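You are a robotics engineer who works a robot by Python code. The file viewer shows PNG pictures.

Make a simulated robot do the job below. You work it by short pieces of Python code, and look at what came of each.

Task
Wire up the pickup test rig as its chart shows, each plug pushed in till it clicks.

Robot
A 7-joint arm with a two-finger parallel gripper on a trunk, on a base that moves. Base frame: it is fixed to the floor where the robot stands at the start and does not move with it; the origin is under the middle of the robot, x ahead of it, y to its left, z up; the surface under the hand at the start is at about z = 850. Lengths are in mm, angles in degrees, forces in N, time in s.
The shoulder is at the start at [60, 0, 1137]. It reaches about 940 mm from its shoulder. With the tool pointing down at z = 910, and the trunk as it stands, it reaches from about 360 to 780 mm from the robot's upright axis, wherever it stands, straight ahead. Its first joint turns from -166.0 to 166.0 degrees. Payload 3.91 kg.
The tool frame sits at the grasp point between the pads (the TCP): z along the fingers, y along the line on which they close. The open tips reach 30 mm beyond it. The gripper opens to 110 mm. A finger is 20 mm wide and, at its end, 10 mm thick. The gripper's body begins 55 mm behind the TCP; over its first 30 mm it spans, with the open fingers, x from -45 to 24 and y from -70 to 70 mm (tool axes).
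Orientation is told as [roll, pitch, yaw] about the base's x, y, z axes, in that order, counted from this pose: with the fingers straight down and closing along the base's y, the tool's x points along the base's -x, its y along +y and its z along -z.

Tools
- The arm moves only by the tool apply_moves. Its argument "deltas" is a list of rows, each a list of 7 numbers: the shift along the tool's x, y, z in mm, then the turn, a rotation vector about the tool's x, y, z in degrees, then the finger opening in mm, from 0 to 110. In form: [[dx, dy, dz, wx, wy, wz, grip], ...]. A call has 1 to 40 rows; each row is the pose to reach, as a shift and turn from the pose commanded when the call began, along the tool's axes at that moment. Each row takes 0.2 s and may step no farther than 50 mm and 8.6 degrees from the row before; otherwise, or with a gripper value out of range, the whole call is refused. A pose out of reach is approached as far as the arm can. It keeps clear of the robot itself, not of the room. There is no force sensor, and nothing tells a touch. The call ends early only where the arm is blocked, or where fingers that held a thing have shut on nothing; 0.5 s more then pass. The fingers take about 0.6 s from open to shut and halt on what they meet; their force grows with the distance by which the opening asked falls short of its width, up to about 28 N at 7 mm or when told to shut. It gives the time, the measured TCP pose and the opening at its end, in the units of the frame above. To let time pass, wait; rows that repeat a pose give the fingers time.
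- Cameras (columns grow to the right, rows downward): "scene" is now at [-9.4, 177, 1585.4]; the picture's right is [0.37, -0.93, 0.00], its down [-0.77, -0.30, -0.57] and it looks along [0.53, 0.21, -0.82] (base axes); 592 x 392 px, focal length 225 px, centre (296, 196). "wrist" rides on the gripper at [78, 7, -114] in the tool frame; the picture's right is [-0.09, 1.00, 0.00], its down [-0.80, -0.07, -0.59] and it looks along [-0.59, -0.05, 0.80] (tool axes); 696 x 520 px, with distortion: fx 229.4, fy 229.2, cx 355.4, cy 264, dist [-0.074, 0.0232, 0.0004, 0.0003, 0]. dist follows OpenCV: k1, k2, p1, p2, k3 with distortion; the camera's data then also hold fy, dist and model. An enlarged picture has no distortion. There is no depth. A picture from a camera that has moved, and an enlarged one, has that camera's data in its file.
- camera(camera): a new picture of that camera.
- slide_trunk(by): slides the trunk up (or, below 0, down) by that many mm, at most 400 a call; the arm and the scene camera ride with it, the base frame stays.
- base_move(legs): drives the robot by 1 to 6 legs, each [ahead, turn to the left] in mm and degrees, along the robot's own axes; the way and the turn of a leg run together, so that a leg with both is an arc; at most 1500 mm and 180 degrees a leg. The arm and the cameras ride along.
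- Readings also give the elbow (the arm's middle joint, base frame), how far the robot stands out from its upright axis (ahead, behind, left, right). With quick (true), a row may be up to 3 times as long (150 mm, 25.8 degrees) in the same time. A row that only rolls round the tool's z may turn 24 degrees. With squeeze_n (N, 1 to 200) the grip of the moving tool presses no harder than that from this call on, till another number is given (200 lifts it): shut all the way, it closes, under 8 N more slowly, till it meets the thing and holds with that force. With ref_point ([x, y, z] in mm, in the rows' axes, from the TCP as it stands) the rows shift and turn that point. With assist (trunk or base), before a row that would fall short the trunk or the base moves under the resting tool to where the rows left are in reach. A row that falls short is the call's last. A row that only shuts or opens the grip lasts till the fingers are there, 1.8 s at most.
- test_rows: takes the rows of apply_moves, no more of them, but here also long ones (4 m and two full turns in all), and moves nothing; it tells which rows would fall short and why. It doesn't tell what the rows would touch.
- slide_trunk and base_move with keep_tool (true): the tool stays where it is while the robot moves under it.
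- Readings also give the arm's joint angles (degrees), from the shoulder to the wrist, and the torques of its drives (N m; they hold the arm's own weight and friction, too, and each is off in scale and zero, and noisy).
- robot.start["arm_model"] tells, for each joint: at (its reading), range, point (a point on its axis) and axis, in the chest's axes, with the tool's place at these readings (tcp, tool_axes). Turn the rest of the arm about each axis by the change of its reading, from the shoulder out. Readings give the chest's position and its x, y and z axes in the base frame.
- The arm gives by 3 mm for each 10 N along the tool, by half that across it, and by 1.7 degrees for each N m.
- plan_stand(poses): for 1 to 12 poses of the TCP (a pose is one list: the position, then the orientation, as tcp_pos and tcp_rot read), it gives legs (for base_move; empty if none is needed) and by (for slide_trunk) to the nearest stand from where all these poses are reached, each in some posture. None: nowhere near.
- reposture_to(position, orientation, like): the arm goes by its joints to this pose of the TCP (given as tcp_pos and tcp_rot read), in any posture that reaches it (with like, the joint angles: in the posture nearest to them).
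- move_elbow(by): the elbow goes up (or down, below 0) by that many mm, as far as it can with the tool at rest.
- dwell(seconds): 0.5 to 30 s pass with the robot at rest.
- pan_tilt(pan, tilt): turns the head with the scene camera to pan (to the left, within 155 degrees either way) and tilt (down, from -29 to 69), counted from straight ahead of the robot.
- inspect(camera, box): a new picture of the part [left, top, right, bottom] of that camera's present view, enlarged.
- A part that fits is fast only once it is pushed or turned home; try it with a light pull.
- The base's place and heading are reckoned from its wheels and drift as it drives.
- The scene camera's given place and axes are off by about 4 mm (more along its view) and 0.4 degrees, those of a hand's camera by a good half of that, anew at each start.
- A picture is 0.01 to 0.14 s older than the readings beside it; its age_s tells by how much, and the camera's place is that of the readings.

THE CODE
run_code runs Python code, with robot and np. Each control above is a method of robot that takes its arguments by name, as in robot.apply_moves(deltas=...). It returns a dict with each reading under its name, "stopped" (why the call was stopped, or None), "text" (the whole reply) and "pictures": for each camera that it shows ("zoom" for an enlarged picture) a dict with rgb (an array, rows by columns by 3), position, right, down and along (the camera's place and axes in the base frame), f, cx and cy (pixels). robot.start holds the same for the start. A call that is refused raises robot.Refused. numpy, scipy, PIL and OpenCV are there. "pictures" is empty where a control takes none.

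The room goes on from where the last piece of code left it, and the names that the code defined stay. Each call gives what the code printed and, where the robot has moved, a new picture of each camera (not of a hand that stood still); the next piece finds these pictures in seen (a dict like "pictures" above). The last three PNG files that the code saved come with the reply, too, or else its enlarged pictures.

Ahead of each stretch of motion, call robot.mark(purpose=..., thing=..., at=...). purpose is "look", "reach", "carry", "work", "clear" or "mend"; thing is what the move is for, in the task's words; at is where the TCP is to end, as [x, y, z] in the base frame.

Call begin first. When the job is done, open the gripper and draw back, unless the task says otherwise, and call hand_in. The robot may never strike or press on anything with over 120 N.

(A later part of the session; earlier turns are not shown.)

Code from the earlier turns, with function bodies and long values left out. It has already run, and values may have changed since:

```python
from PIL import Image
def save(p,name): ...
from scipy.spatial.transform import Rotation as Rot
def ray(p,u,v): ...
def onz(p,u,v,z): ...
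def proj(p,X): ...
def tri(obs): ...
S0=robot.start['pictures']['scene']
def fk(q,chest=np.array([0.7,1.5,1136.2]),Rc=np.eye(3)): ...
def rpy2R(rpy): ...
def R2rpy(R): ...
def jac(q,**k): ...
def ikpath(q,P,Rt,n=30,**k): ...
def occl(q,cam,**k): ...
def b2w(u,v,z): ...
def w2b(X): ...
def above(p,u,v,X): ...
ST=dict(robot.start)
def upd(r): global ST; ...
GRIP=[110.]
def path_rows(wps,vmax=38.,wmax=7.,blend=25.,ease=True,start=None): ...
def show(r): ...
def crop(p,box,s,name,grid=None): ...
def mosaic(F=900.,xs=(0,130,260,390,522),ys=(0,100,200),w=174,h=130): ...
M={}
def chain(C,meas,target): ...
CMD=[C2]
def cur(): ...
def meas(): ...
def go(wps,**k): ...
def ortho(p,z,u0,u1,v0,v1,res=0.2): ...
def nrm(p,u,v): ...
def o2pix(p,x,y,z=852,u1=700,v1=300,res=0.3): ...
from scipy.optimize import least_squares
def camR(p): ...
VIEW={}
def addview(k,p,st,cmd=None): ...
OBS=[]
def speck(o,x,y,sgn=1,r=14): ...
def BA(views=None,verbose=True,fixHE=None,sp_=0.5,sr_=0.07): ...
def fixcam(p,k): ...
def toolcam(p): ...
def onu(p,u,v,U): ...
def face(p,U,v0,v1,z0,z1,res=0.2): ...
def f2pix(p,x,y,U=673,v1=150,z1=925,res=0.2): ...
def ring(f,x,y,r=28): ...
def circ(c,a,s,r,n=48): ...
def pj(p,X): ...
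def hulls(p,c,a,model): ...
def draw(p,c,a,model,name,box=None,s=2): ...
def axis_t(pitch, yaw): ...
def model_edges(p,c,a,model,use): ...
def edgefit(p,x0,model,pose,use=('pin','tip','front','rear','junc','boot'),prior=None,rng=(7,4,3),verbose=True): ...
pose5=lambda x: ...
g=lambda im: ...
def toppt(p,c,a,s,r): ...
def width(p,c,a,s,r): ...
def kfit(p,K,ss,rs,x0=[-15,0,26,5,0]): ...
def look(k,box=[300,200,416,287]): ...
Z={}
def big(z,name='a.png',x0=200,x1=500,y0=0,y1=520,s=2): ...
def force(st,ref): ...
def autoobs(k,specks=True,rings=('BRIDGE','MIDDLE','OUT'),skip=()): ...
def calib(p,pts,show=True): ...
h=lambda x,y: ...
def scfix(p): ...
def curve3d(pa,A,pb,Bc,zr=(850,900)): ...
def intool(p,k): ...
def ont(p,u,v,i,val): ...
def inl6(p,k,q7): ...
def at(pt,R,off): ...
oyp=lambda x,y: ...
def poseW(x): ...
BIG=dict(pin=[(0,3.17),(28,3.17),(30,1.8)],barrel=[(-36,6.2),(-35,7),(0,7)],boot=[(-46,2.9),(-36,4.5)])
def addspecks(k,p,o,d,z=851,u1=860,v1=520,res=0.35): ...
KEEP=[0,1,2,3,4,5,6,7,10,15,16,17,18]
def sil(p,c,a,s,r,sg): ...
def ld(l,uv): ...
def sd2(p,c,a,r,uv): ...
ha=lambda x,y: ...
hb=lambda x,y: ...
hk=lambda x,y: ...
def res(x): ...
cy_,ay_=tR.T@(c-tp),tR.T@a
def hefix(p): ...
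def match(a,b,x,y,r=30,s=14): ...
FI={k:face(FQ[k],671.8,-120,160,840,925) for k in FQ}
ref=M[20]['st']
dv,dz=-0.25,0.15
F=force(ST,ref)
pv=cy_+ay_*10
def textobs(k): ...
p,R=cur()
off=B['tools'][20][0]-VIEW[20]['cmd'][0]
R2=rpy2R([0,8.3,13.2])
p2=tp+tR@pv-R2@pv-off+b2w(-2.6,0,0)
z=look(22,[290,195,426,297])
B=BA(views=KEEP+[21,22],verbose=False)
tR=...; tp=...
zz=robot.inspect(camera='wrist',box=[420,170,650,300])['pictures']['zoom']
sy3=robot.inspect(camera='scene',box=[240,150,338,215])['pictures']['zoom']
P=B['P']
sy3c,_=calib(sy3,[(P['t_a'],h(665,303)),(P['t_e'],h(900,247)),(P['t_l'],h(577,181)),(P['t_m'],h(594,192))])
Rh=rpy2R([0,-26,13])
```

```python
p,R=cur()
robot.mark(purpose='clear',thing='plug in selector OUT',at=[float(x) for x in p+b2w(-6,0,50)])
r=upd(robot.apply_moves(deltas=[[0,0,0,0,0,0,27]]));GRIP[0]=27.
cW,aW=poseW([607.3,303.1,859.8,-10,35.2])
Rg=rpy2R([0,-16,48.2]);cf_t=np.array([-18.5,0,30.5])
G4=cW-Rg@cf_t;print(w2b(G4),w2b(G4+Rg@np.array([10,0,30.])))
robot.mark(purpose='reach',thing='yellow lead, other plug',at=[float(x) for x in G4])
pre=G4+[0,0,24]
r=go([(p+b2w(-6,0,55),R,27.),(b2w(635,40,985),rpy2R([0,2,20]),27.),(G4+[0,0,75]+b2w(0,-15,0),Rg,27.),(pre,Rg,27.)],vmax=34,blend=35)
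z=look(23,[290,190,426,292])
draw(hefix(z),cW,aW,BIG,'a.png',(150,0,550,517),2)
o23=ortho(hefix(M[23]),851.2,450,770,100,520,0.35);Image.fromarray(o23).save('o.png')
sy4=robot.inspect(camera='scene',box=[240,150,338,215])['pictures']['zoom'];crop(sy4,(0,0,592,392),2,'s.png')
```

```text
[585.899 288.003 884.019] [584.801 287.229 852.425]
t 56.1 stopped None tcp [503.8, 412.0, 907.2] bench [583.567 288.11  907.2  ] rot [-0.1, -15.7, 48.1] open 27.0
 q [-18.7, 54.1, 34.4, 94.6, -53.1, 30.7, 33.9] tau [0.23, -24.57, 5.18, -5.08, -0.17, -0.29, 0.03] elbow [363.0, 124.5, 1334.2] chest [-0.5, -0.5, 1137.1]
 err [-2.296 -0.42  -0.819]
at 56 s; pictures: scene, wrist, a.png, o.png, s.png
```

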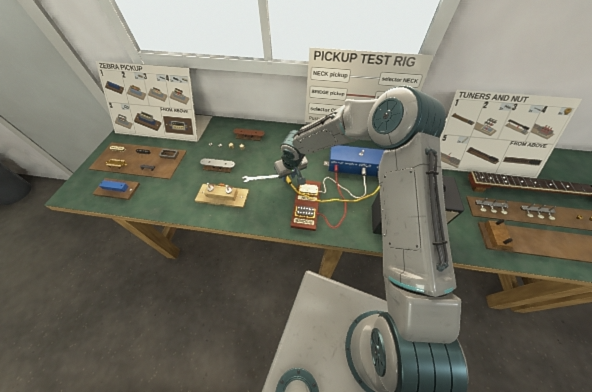

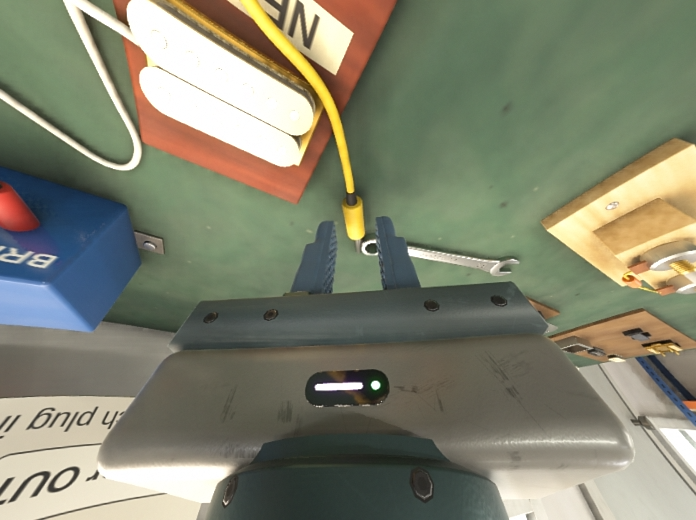

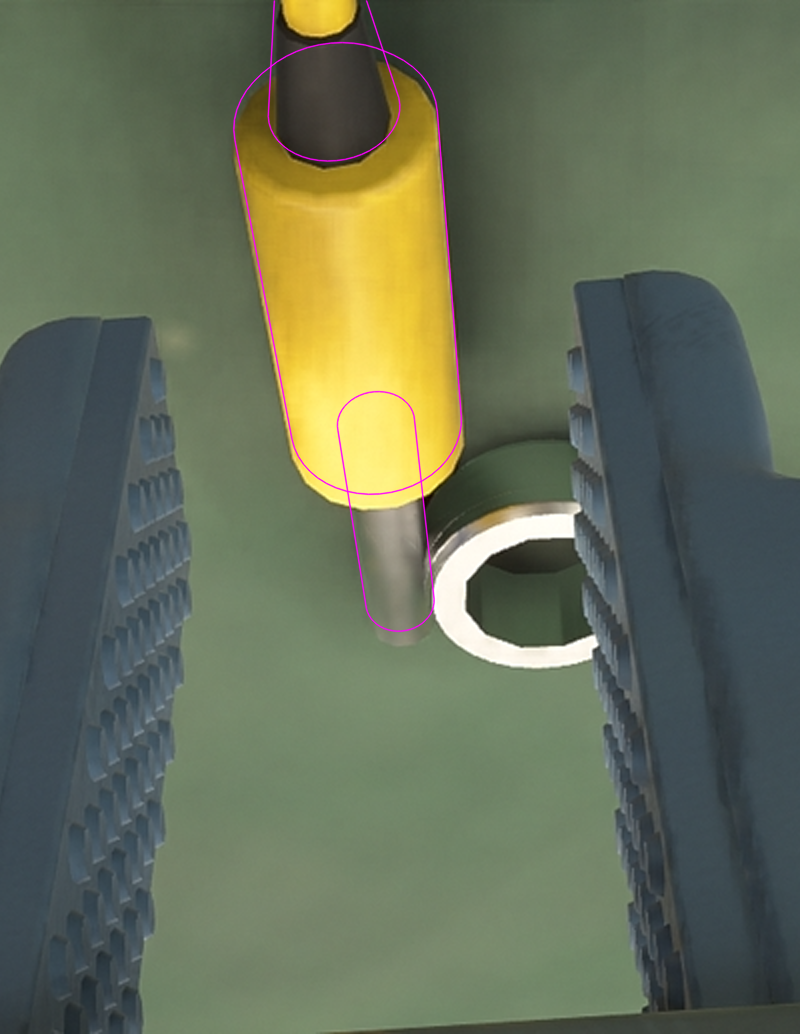

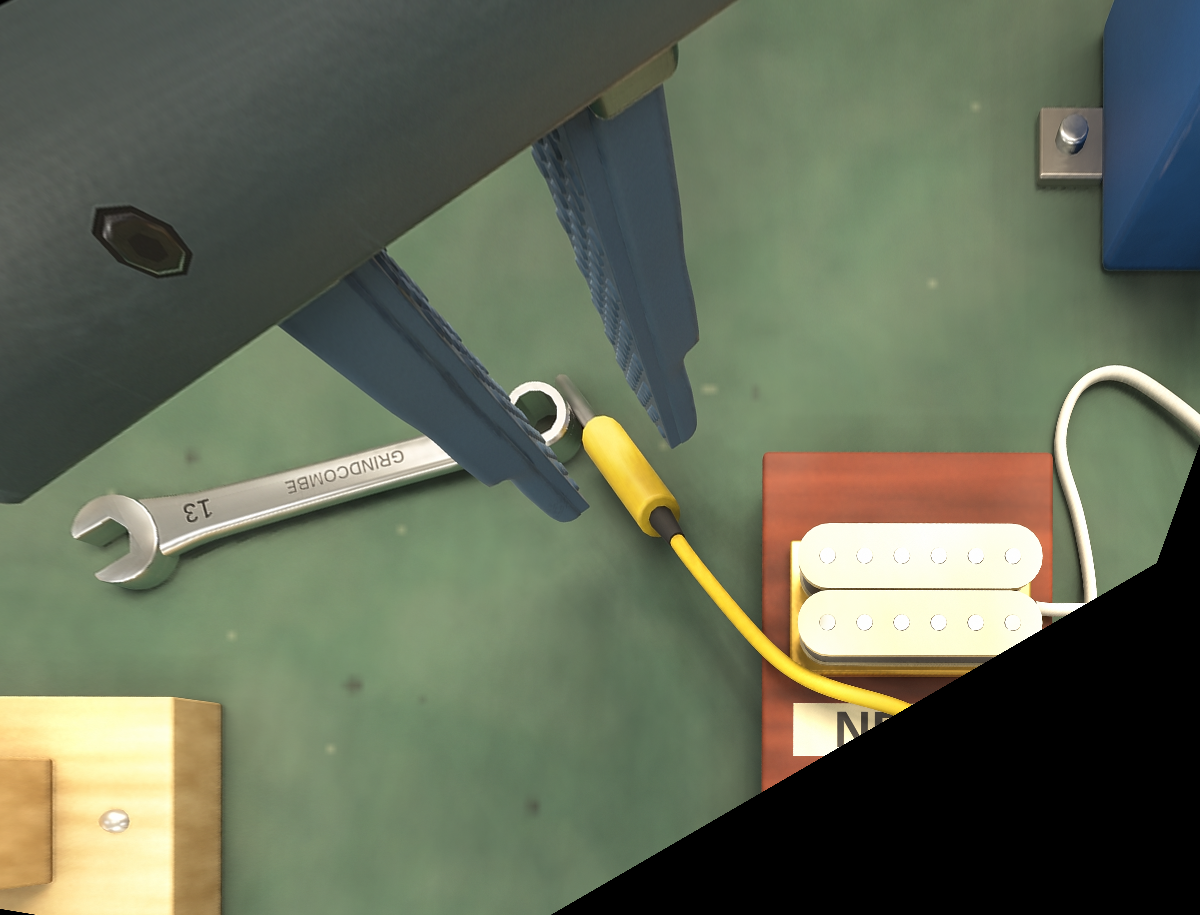

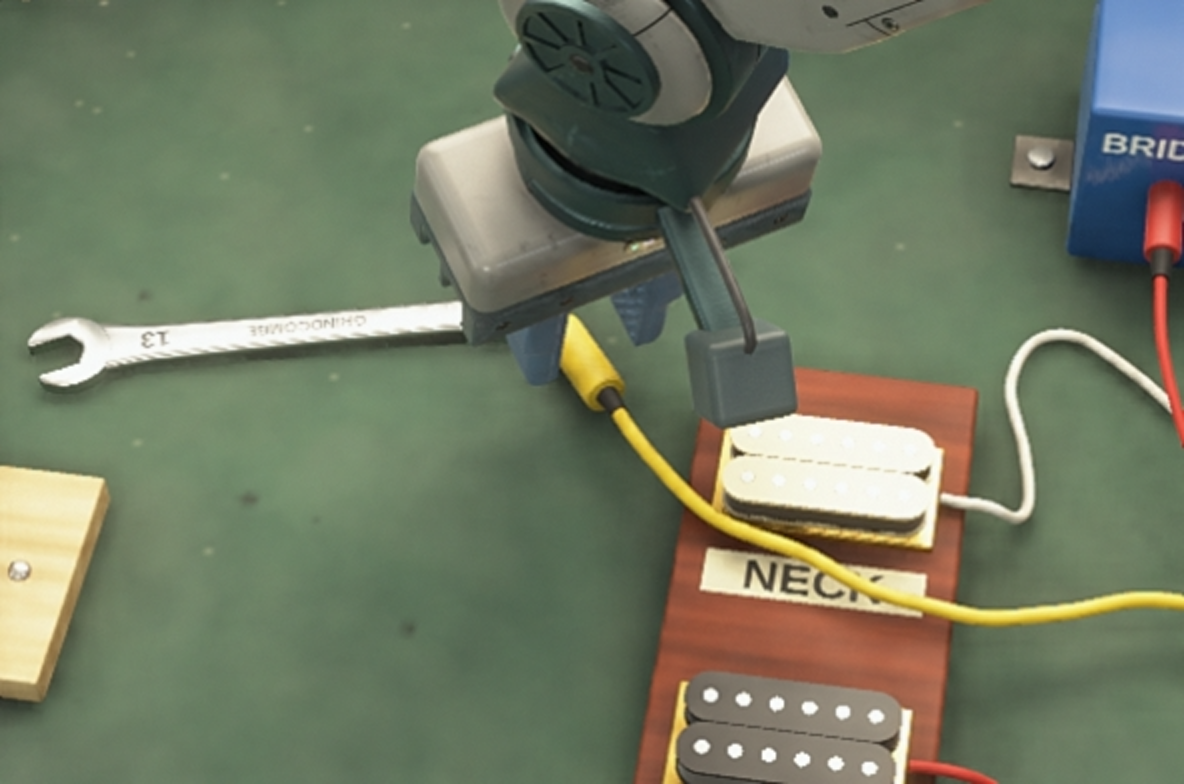

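```python
addspecks(23,hefix(M[23]),o23,dict(t_a=(710,389),t_e=(933,284),t_n=(975,106),t_p=(402,530),t_q=(331,749),t_r=(232,635)),z=851.2,u1=770)
KEEP.append(23);B=BA(views=KEEP,verbose=False);off=B['tools'][23][0]-VIEW[23]['cmd'][0];print(off)
q23=fixcam(Z[23],23)
def res(x):
    c,a=poseW(x);r=[sd2(q23,c,a,7.15,hb(*uv)) for uv in [(236,170),(291,450),(439,125),(465,440)]]
    r+=[sd2(q23,c,a,3.1,hb(*uv)) for uv in [(366,605)]]
    r+=[toppt(q23,c,a,0,7.15)[1]-hb(385,509)[1],toppt(q23,c,a,-35.9,3.85)[1]-hb(335,167)[1],toppt(q23,c,a,29.6,1.8)[1]-hb(404,645)[1]]
    r+=list((pj(sy3c,c+a*29.6)-h(528,285))*0.5)+list((pj(sy3c,c-a*45.9)-h(617,411))*0.5)
    r.append(((c+a*28)[2]-3.15-B['zb'])/0.3)
    return np.array(r)
s=least_squares(res,[608,303.5,859.8,-10,35.2]);print(s.x,s.fun)
cW,aW=poseW(s.x);Rg=rpy2R([0,-25.5-s.x[3],13+s.x[4]])
G4=cW-Rg@cf_t;low=(G4+Rg@np.array([10,0,30.]))[2];G4[2]+=852.3-low;print(low,Rg.T@(cW-G4))
G4c=G4-off*np.array([0.8,0.8,0.5])
robot.mark(purpose='reach',thing='yellow lead, other plug',at=[float(x) for x in G4c])
r=go([(G4c,Rg,24.)],vmax=12)
r=upd(robot.apply_moves(deltas=[[0,0,0,0,0,0,0]]));GRIP[0]=0.;show(r)
z=look(24,[300,190,416,277]);big(z)
o24=ortho(hefix(M[24]),851.2,450,770,100,520,0.35);Image.fromarray(o24).save('o.png')
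```

```text
[-1.024  0.353 -0.105]
[608.881 304.062 859.052  -8.782  35.339] [ 0.669  0.215 -0.521 -0.457  0.075 -0.051  0.174 -0.324 -0.702 -1.024  0.362  0.318  0.349]
851.3327344719883 [-18.222  -0.     31.426]
t 57.4 stopped None tcp [508.3, 412.5, 882.3] bench [588.065 287.585 882.3  ] rot [-0.1, -16.8, 48.7] open 24.2
 q [-20.3, 56.1, 31.6, 94.2, -55.4, 27.0, 35.6] tau [-0.39, -25.15, 4.72, -4.95, -0.21, -0.33, 0.04] elbow [366.7, 133.7, 1322.5] chest [-0.5, -0.5, 1137.1]
 err [ 0.215 -0.664 -1.661]
t 58.0 stopped None tcp [508.3, 412.6, 882.6] bench [588.087 287.682 882.6  ] rot [-0.1, -16.6, 48.4] open 13.2
 q [-20.4, 56.1, 31.5, 94.2, -55.3, 27.1, 35.8] tau [0.3, -24.83, 5.16, -5.18, -0.24, -0.37, -0.03] elbow [362.9, 135.3, 1319.8] chest [-0.4, -0.6, 1137.1]
at 58 s; pictures: scene, wrist, a.png, o.png
```

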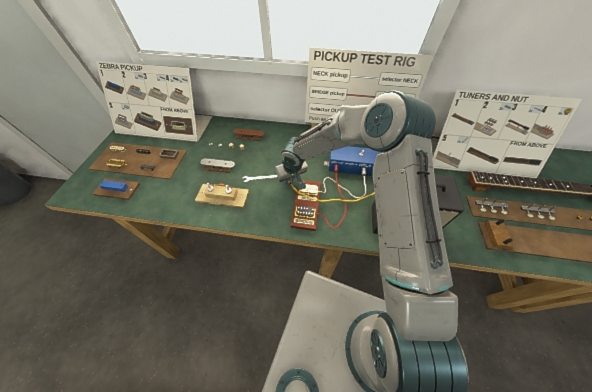

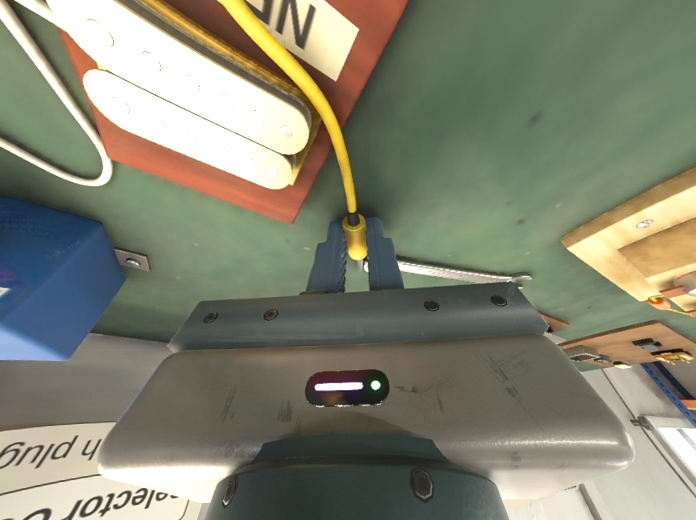

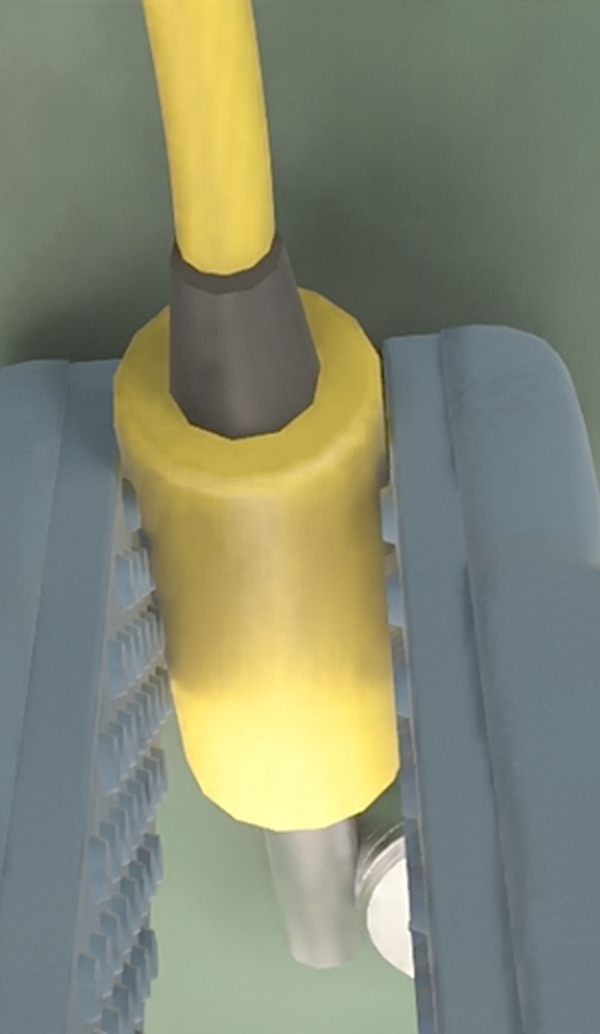

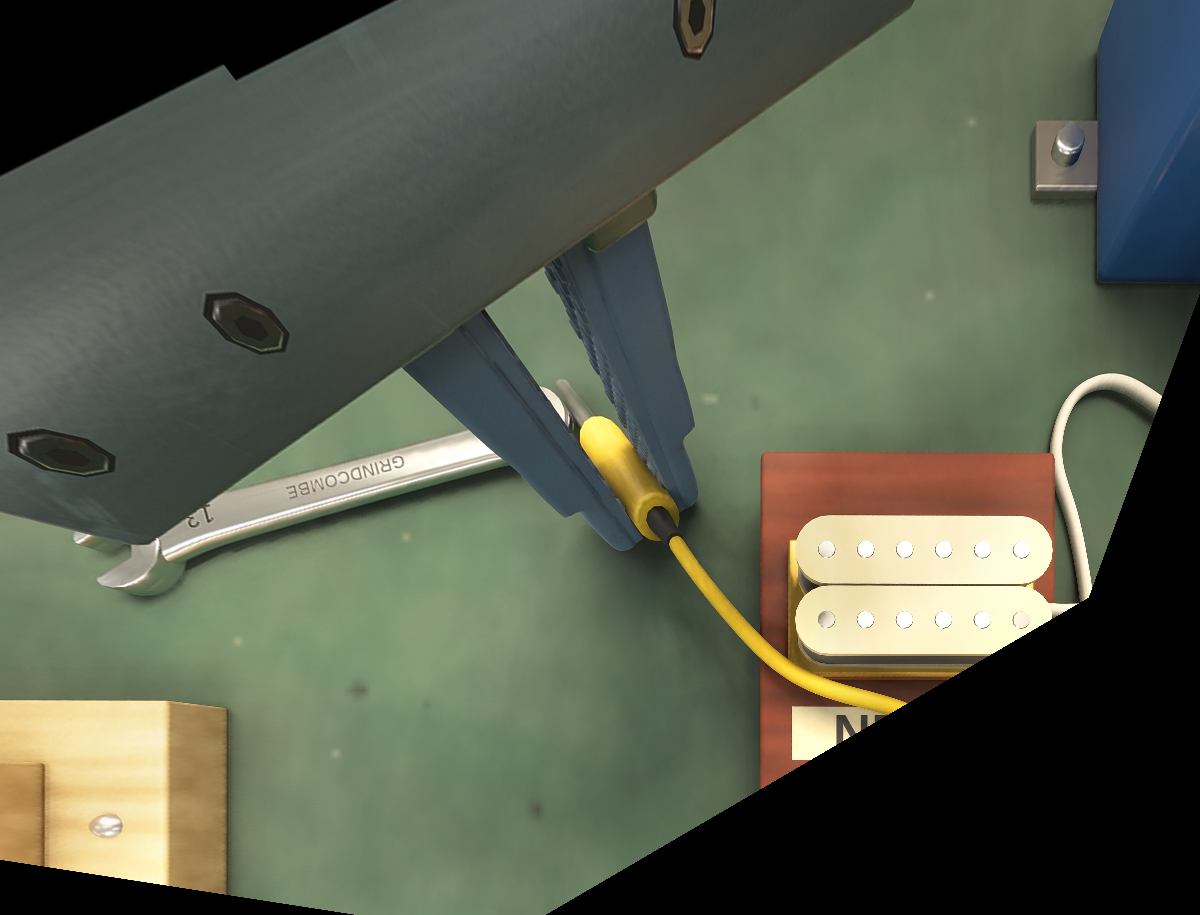

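```python
addspecks(24,hefix(M[24]),o24,dict(t_a=(711,399),t_e=(930,295),t_n=(972,122),t_q=(336,753),t_r=(238,641)),z=851.2,u1=770)
KEEP.append(24);B=BA(views=KEEP,verbose=False);print(B['tools'][24][0]-VIEW[24]['cmd'][0])
q24=fixcam(Z[24],24);tp,tR=B['tools'][24]
def res(x):
    c,a=poseW(x);r=[sd2(q24,c,a,7.15,hk(*uv)) for uv in [(115,420),(185,760),(384,365),(399,750)]]
    r+=[sd2(q24,c,a,3.1,hk(*uv)) for uv in [(266,840),(357,830)]]
    r+=[toppt(q24,c,a,0,7.15)[1]-hk(305,830)[1],toppt(q24,c,a,-35.9,3.85)[1]-hk(252,438)[1],toppt(q24,c,a,29.6,1.8)[1]-hk(327,968)[1]]
    r.append(((c+a*28)[2]-3.15-B['zb'])/0.3)
    return np.array(r)
s=least_squares(res,[608.9,304,859,-8.8,35.3]);print(s.x,s.fun)
c,a=poseW(s.x);ch_,ah_=tR.T@(c-tp),tR.T@a;print(ch_,ah_,np.degrees(np.arcsin(ah_[2])),'| prior',tR.T@(cW-tp),tR.T@aW)
p,R=cur();T1=(b2w(570,70,1015),rpy2R([0,-22,28]))
robot.mark(purpose='carry',thing='yellow lead plug to amplifier HIGH',at=[float(x) for x in b2w(346,-136,902)])
rows=path_rows([(p+[0,0,40]+b2w(-3,-5,0),R,0.),(b2w(580,240,1005),rpy2R([0,-19,44]),0.),(*T1,0.)],vmax=26,blend=35)
rows=[list(np.array(rows[0])*0.3)]+rows
r=upd(robot.apply_moves(deltas=[[float(x) for x in w] for w in rows]));CMD[0]=T1;show(r)
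z=robot.inspect(camera='wrist',box=[300,190,416,277])['pictures']['zoom']
Image.fromarray(np.hstack([big(Z[24],None),big(z,None)])).save('a.png')
```

```text
[-0.376  0.962 -0.143]
[609.602 304.493 858.435  -8.135  35.22 ] [ 0.801  0.663 -1.532  3.73  -1.486 -2.177  0.652 -0.154 -0.535 -0.001]
[-18.062  -0.102  31.966] [-0.907 -0.     0.421] 24.92913538433225 | prior [-17.438  -0.039  31.133] [-0.902  0.002  0.432]
t 61.5 stopped None tcp [538.6, 195.2, 1013.3] bench [ 568.706   69.038 1013.3  ] rot [-0.2, -21.9, 28.4] open 13.2
 q [8.1, 30.6, 36.3, 116.9, -46.0, 21.0, 33.5] tau [0.6, -17.3, 3.18, -6.28, -0.23, -0.31, -0.04] elbow [283.0, -9.4, 1447.7] chest [-0.4, -0.4, 1136.6]
at 62 s; pictures: scene, wrist, a.png
```

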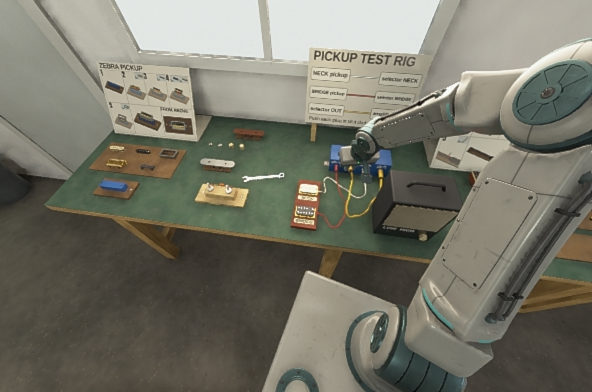

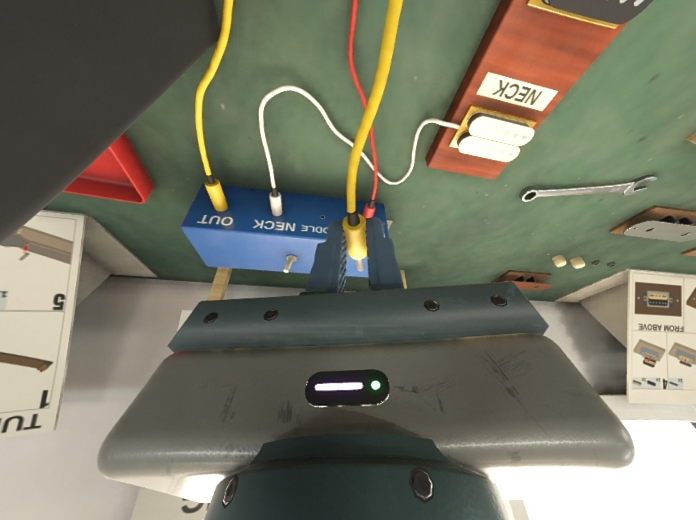

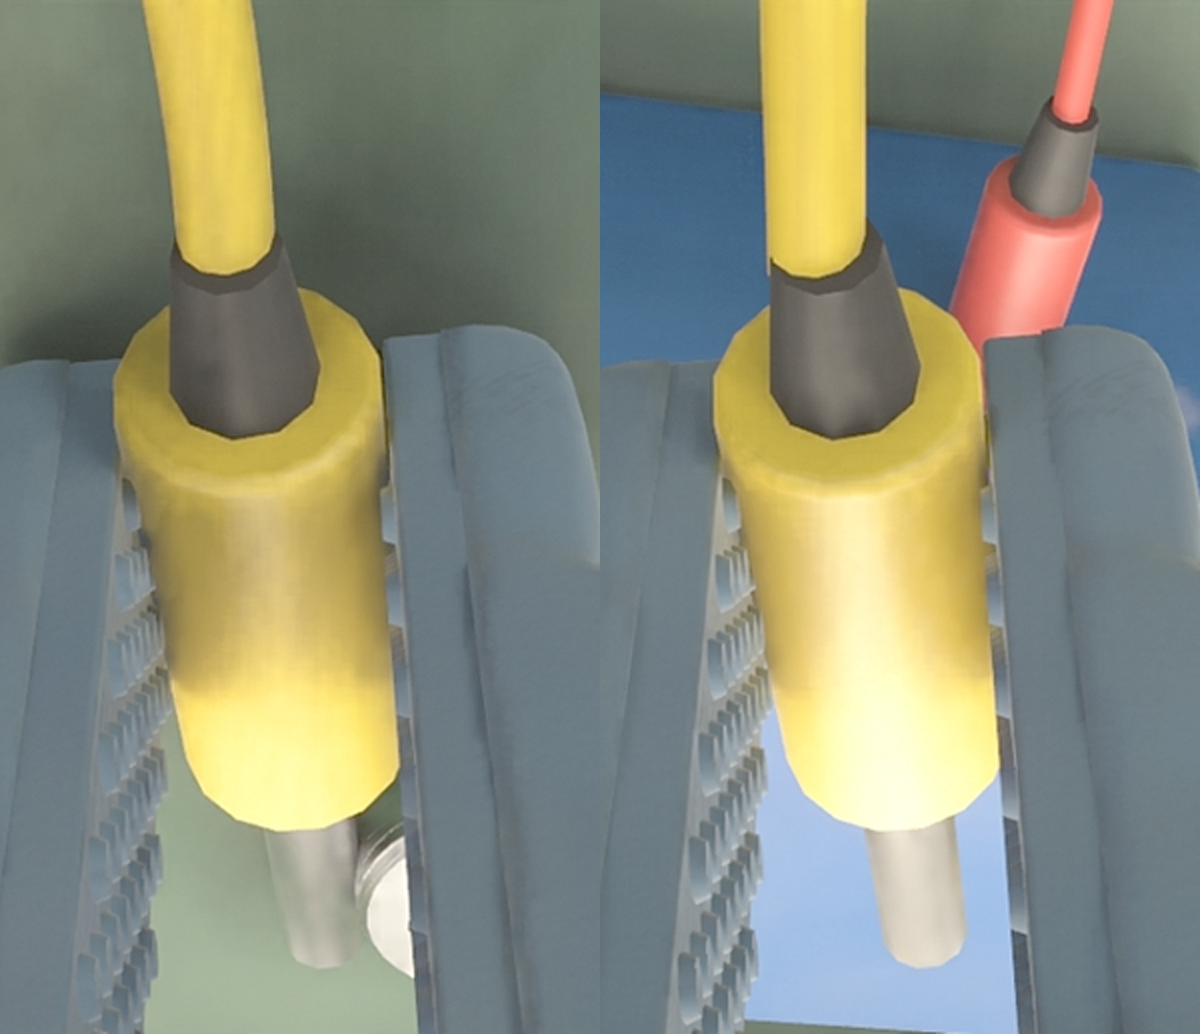

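```python
robot.mark(purpose='carry',thing='yellow lead plug to amplifier HIGH',at=[float(x) for x in cur()[0]+[-160,0,0]])
st0=dict(ST);m0=meas();c0=cur()
r=upd(robot.base_move(legs=[[-160,0]]));show(r);print(st0['robot x, y, heading'],r['robot x, y, heading'])
b0,b1=np.array(st0['robot x, y, heading']),np.array(r['robot x, y, heading']);Rz=Rot.from_euler('z',b1[2]-b0[2],degrees=True).as_matrix()
CMD[0]=(Rz@(c0[0]-np.r_[b0[:2],0])+np.r_[b1[:2],0],Rz@c0[1]);print(meas()[0]-cur()[0])
Rh=rpy2R([0,-25.2,13]);tip_h=ch_+ah_*29.6
preH=at((409.5-4,-135.6,882),Rh,tip_h);print(w2b(preH))
wps=[(b2w(338,10,1005),rpy2R([0,-24,18]),0.),(b2w(335,-105,990),Rh,0.),(preH+b2w(-5,0,5),Rh,0.),(preH+b2w(40,0,0),Rh,0.)]
print(robot.test_rows(deltas=path_rows(wps,vmax=24))['text'])
q=ST['joint angles']
for w in wps: q=ikpath(q,w[0],w[1],chest=np.array(ST['chest position']));print(q)
sz=robot.inspect(camera='scene',box=[320,130,480,236])['pictures']['zoom'];crop(sz,(0,0,592,392),2,'s.png')
```

```text
t 63.3 stopped None tcp [380.3, 196.6, 1014.1] bench [ 414.778  106.012 1014.1  ] rot [-0.3, -22.0, 28.5] open 13.2
 q [8.2, 30.6, 36.3, 116.9, -46.0, 21.0, 33.4] tau [-0.55, -17.96, 3.11, -5.7, -0.23, -0.42, 0.05] elbow [122.4, -10.8, 1443.4] chest [-159.8, 0.8, 1137.3]
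[0.1, 0.5, -0.1] [-158.7, 1.5, 0.4]
[ 1.186 -5.529 -0.9  ]
[ 345.947 -135.494  903.094]
every row is in reach
[ 11.666  20.203  23.946 133.812 -50.592   5.855  40.749]
[ 33.029  25.354  29.342 131.485 -53.082   3.858  30.724]
[ 13.273  36.374   2.231 128.26  -49.558 -11.776  26.038]
[ 15.908  40.139   8.414 120.399 -51.707  -5.586  28.905]
at 63 s; pictures: scene, wrist, s.png
```

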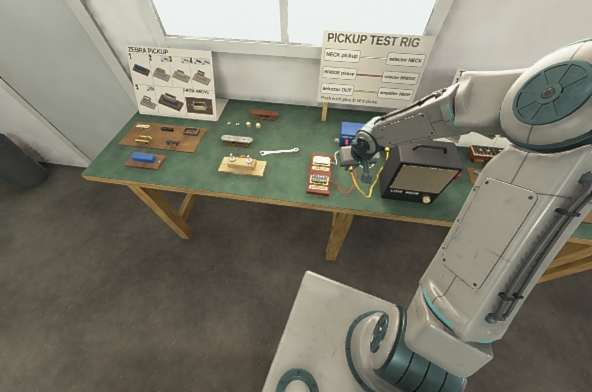

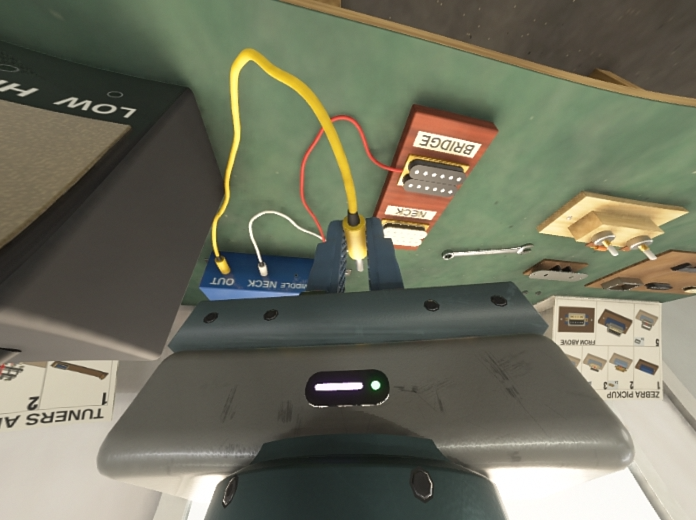

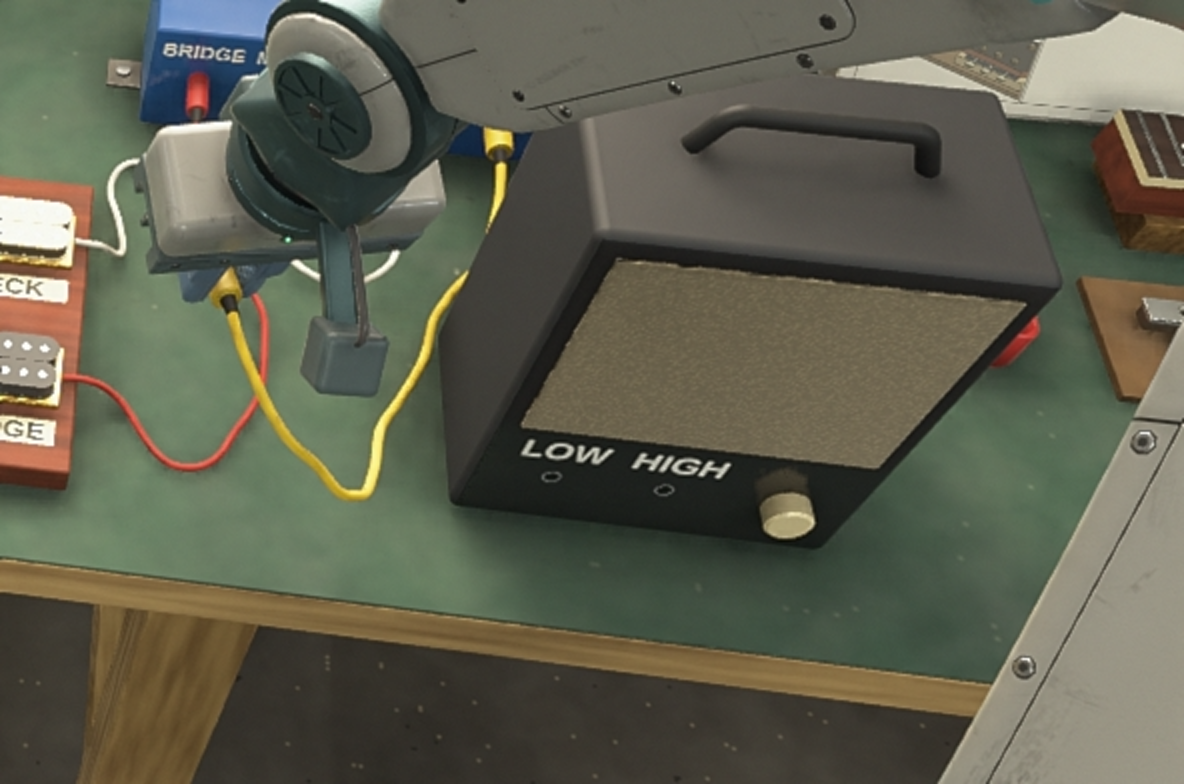

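```python
CMD[0]=(c0[0]+[-158.8,1.0,0],c0[1])
z=look(25,[0,40,150,152])
f25=face(hefix(M[25]),409,-240,-20,840,930);o25=ortho(hefix(M[25]),851.2,330,560,-260,160,0.3)
r=go([(b2w(345,15,1005),rpy2R([0,-24,19]),0.),(b2w(338,-70,985),Rh,0.)],vmax=22,blend=35)
print('force',force(ST,M[25]['st']))
z=look(26,[300,190,416,277])
Image.fromarray(np.hstack([big(Z[24],None),big(z,None)])).save('a.png')
f26=face(hefix(M[26]),409,-240,-20,840,930);o26=ortho(hefix(M[26]),851.2,330,560,-260,160,0.3)
Image.fromarray(g(np.vstack([f25,f26]))).save('f.png')
sz=robot.inspect(camera='scene',box=[320,130,480,236])['pictures']['zoom'];crop(sz,(0,0,592,392),2,'s.png')
```

```text
t 66.1 stopped None tcp [344.3, 7.1, 986.0] bench [337.073 -70.533 986.   ] rot [-0.3, -25.2, 13.7] open 13.2
 q [19.3, 23.4, 19.2, 133.0, -51.1, 0.7, 34.2] tau [-0.48, -16.17, 1.25, -4.76, -0.05, -0.32, 0.02] elbow [79.9, -47.5, 1470.1] chest [-159.6, 0.7, 1137.3]
 err [-0.784 -0.728  1.   ]
force [ 2.339 -0.939 -5.557]
at 66 s; pictures: scene, wrist, a.png, f.png, s.png
```

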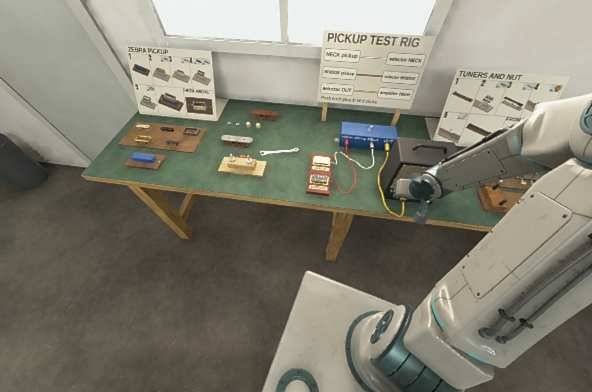

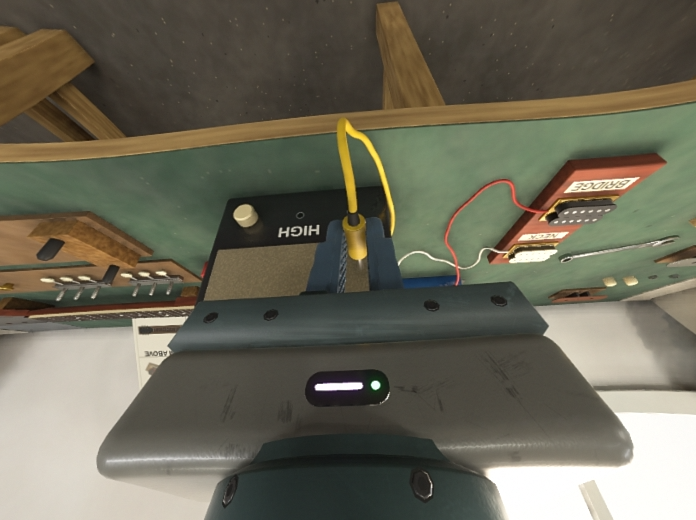

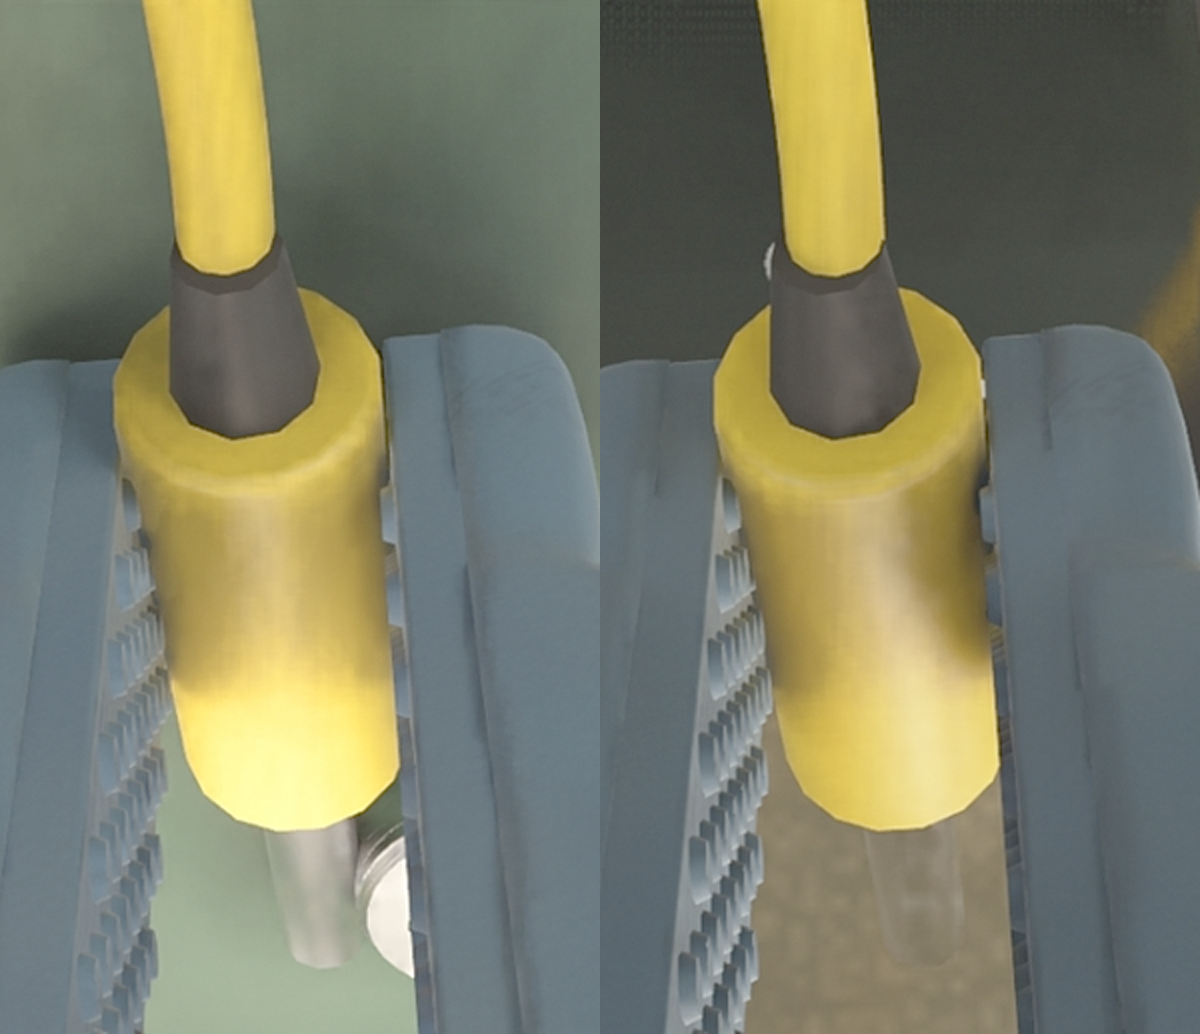

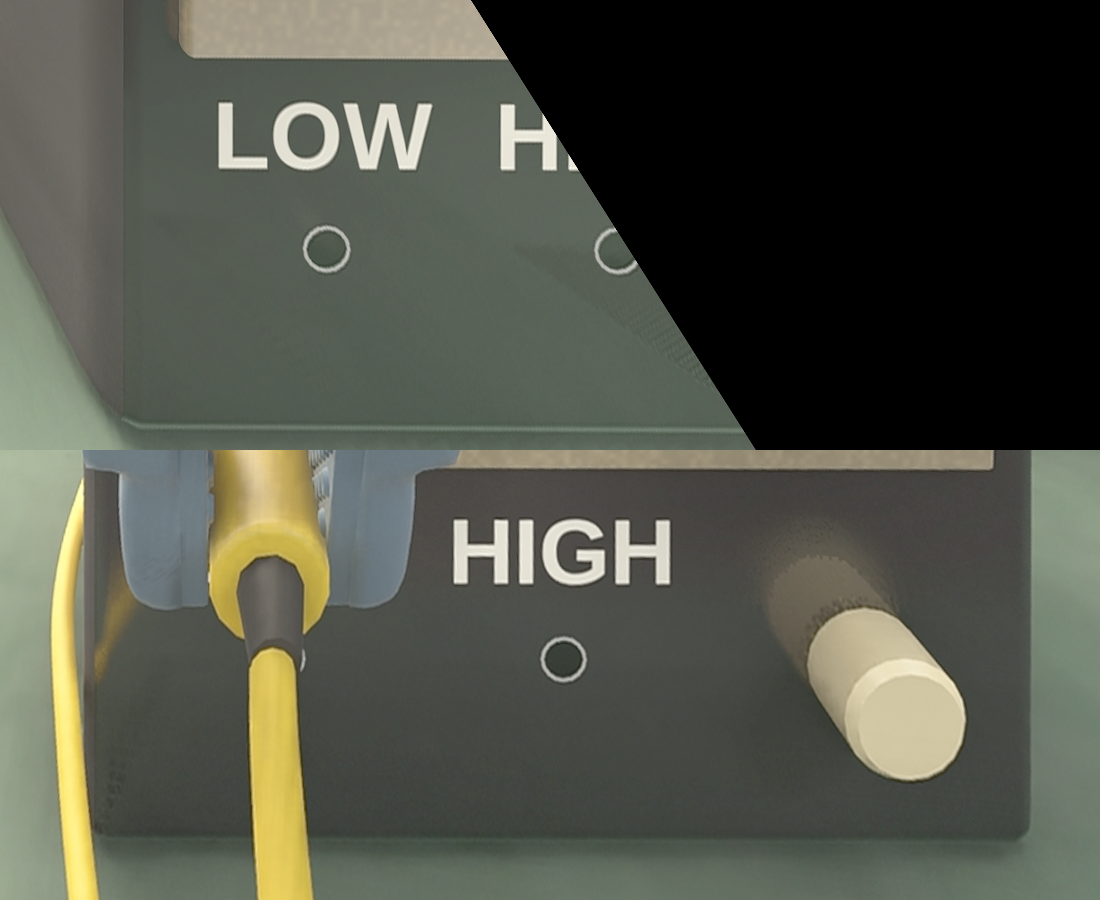

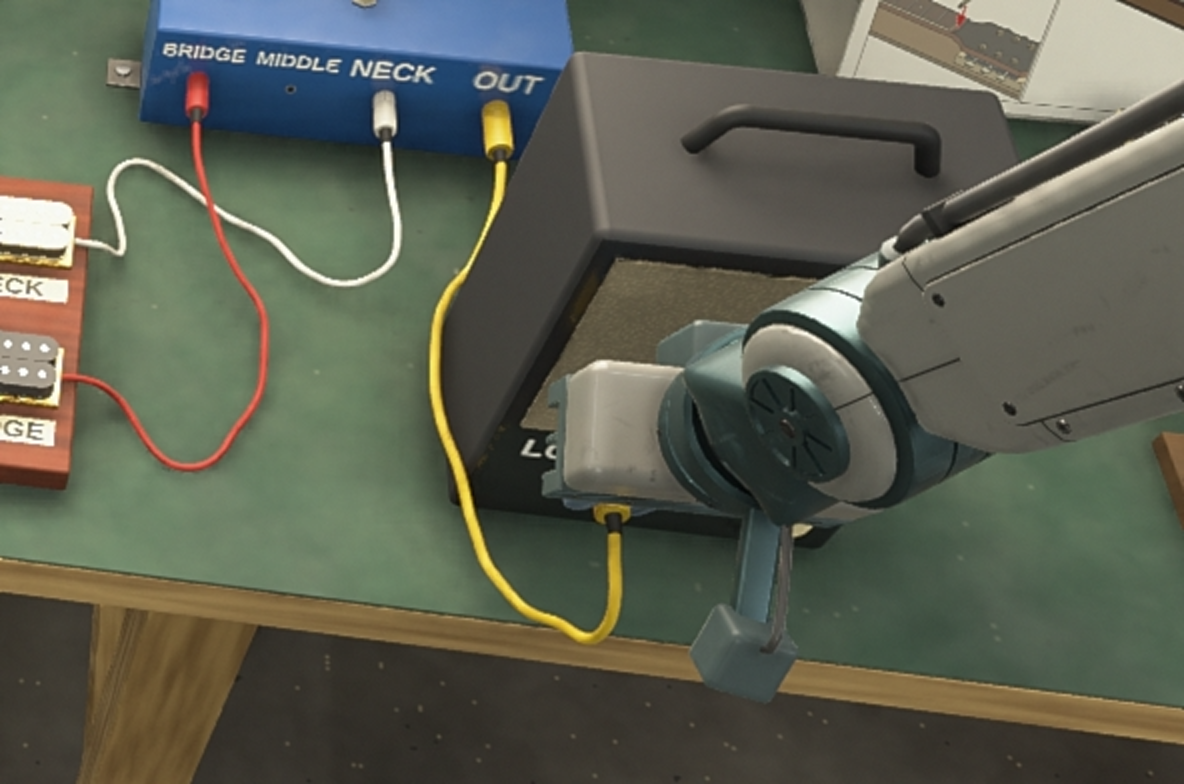

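```python
Q={k:hefix(M[k]) for k in (25,26)}
U0=401.
FA={k:face(Q[k],U0,-240,-20,840,930) for k in Q};OA={k:ortho(Q[k],851.2,320,600,-260,420,0.5) for k in Q}
Image.fromarray(g(np.vstack([FA[25],FA[26]]))).save('f.png')
Image.fromarray(np.vstack([OA[25],OA[26]])).save('o.png')
LA={k:ortho(Q[k],869,360,600,140,270,0.25) for k in Q}
Image.fromarray(np.hstack([LA[25],LA[26]])).save('l.png')
```

```text
at 66 s; pictures: f.png, o.png, l.png
```

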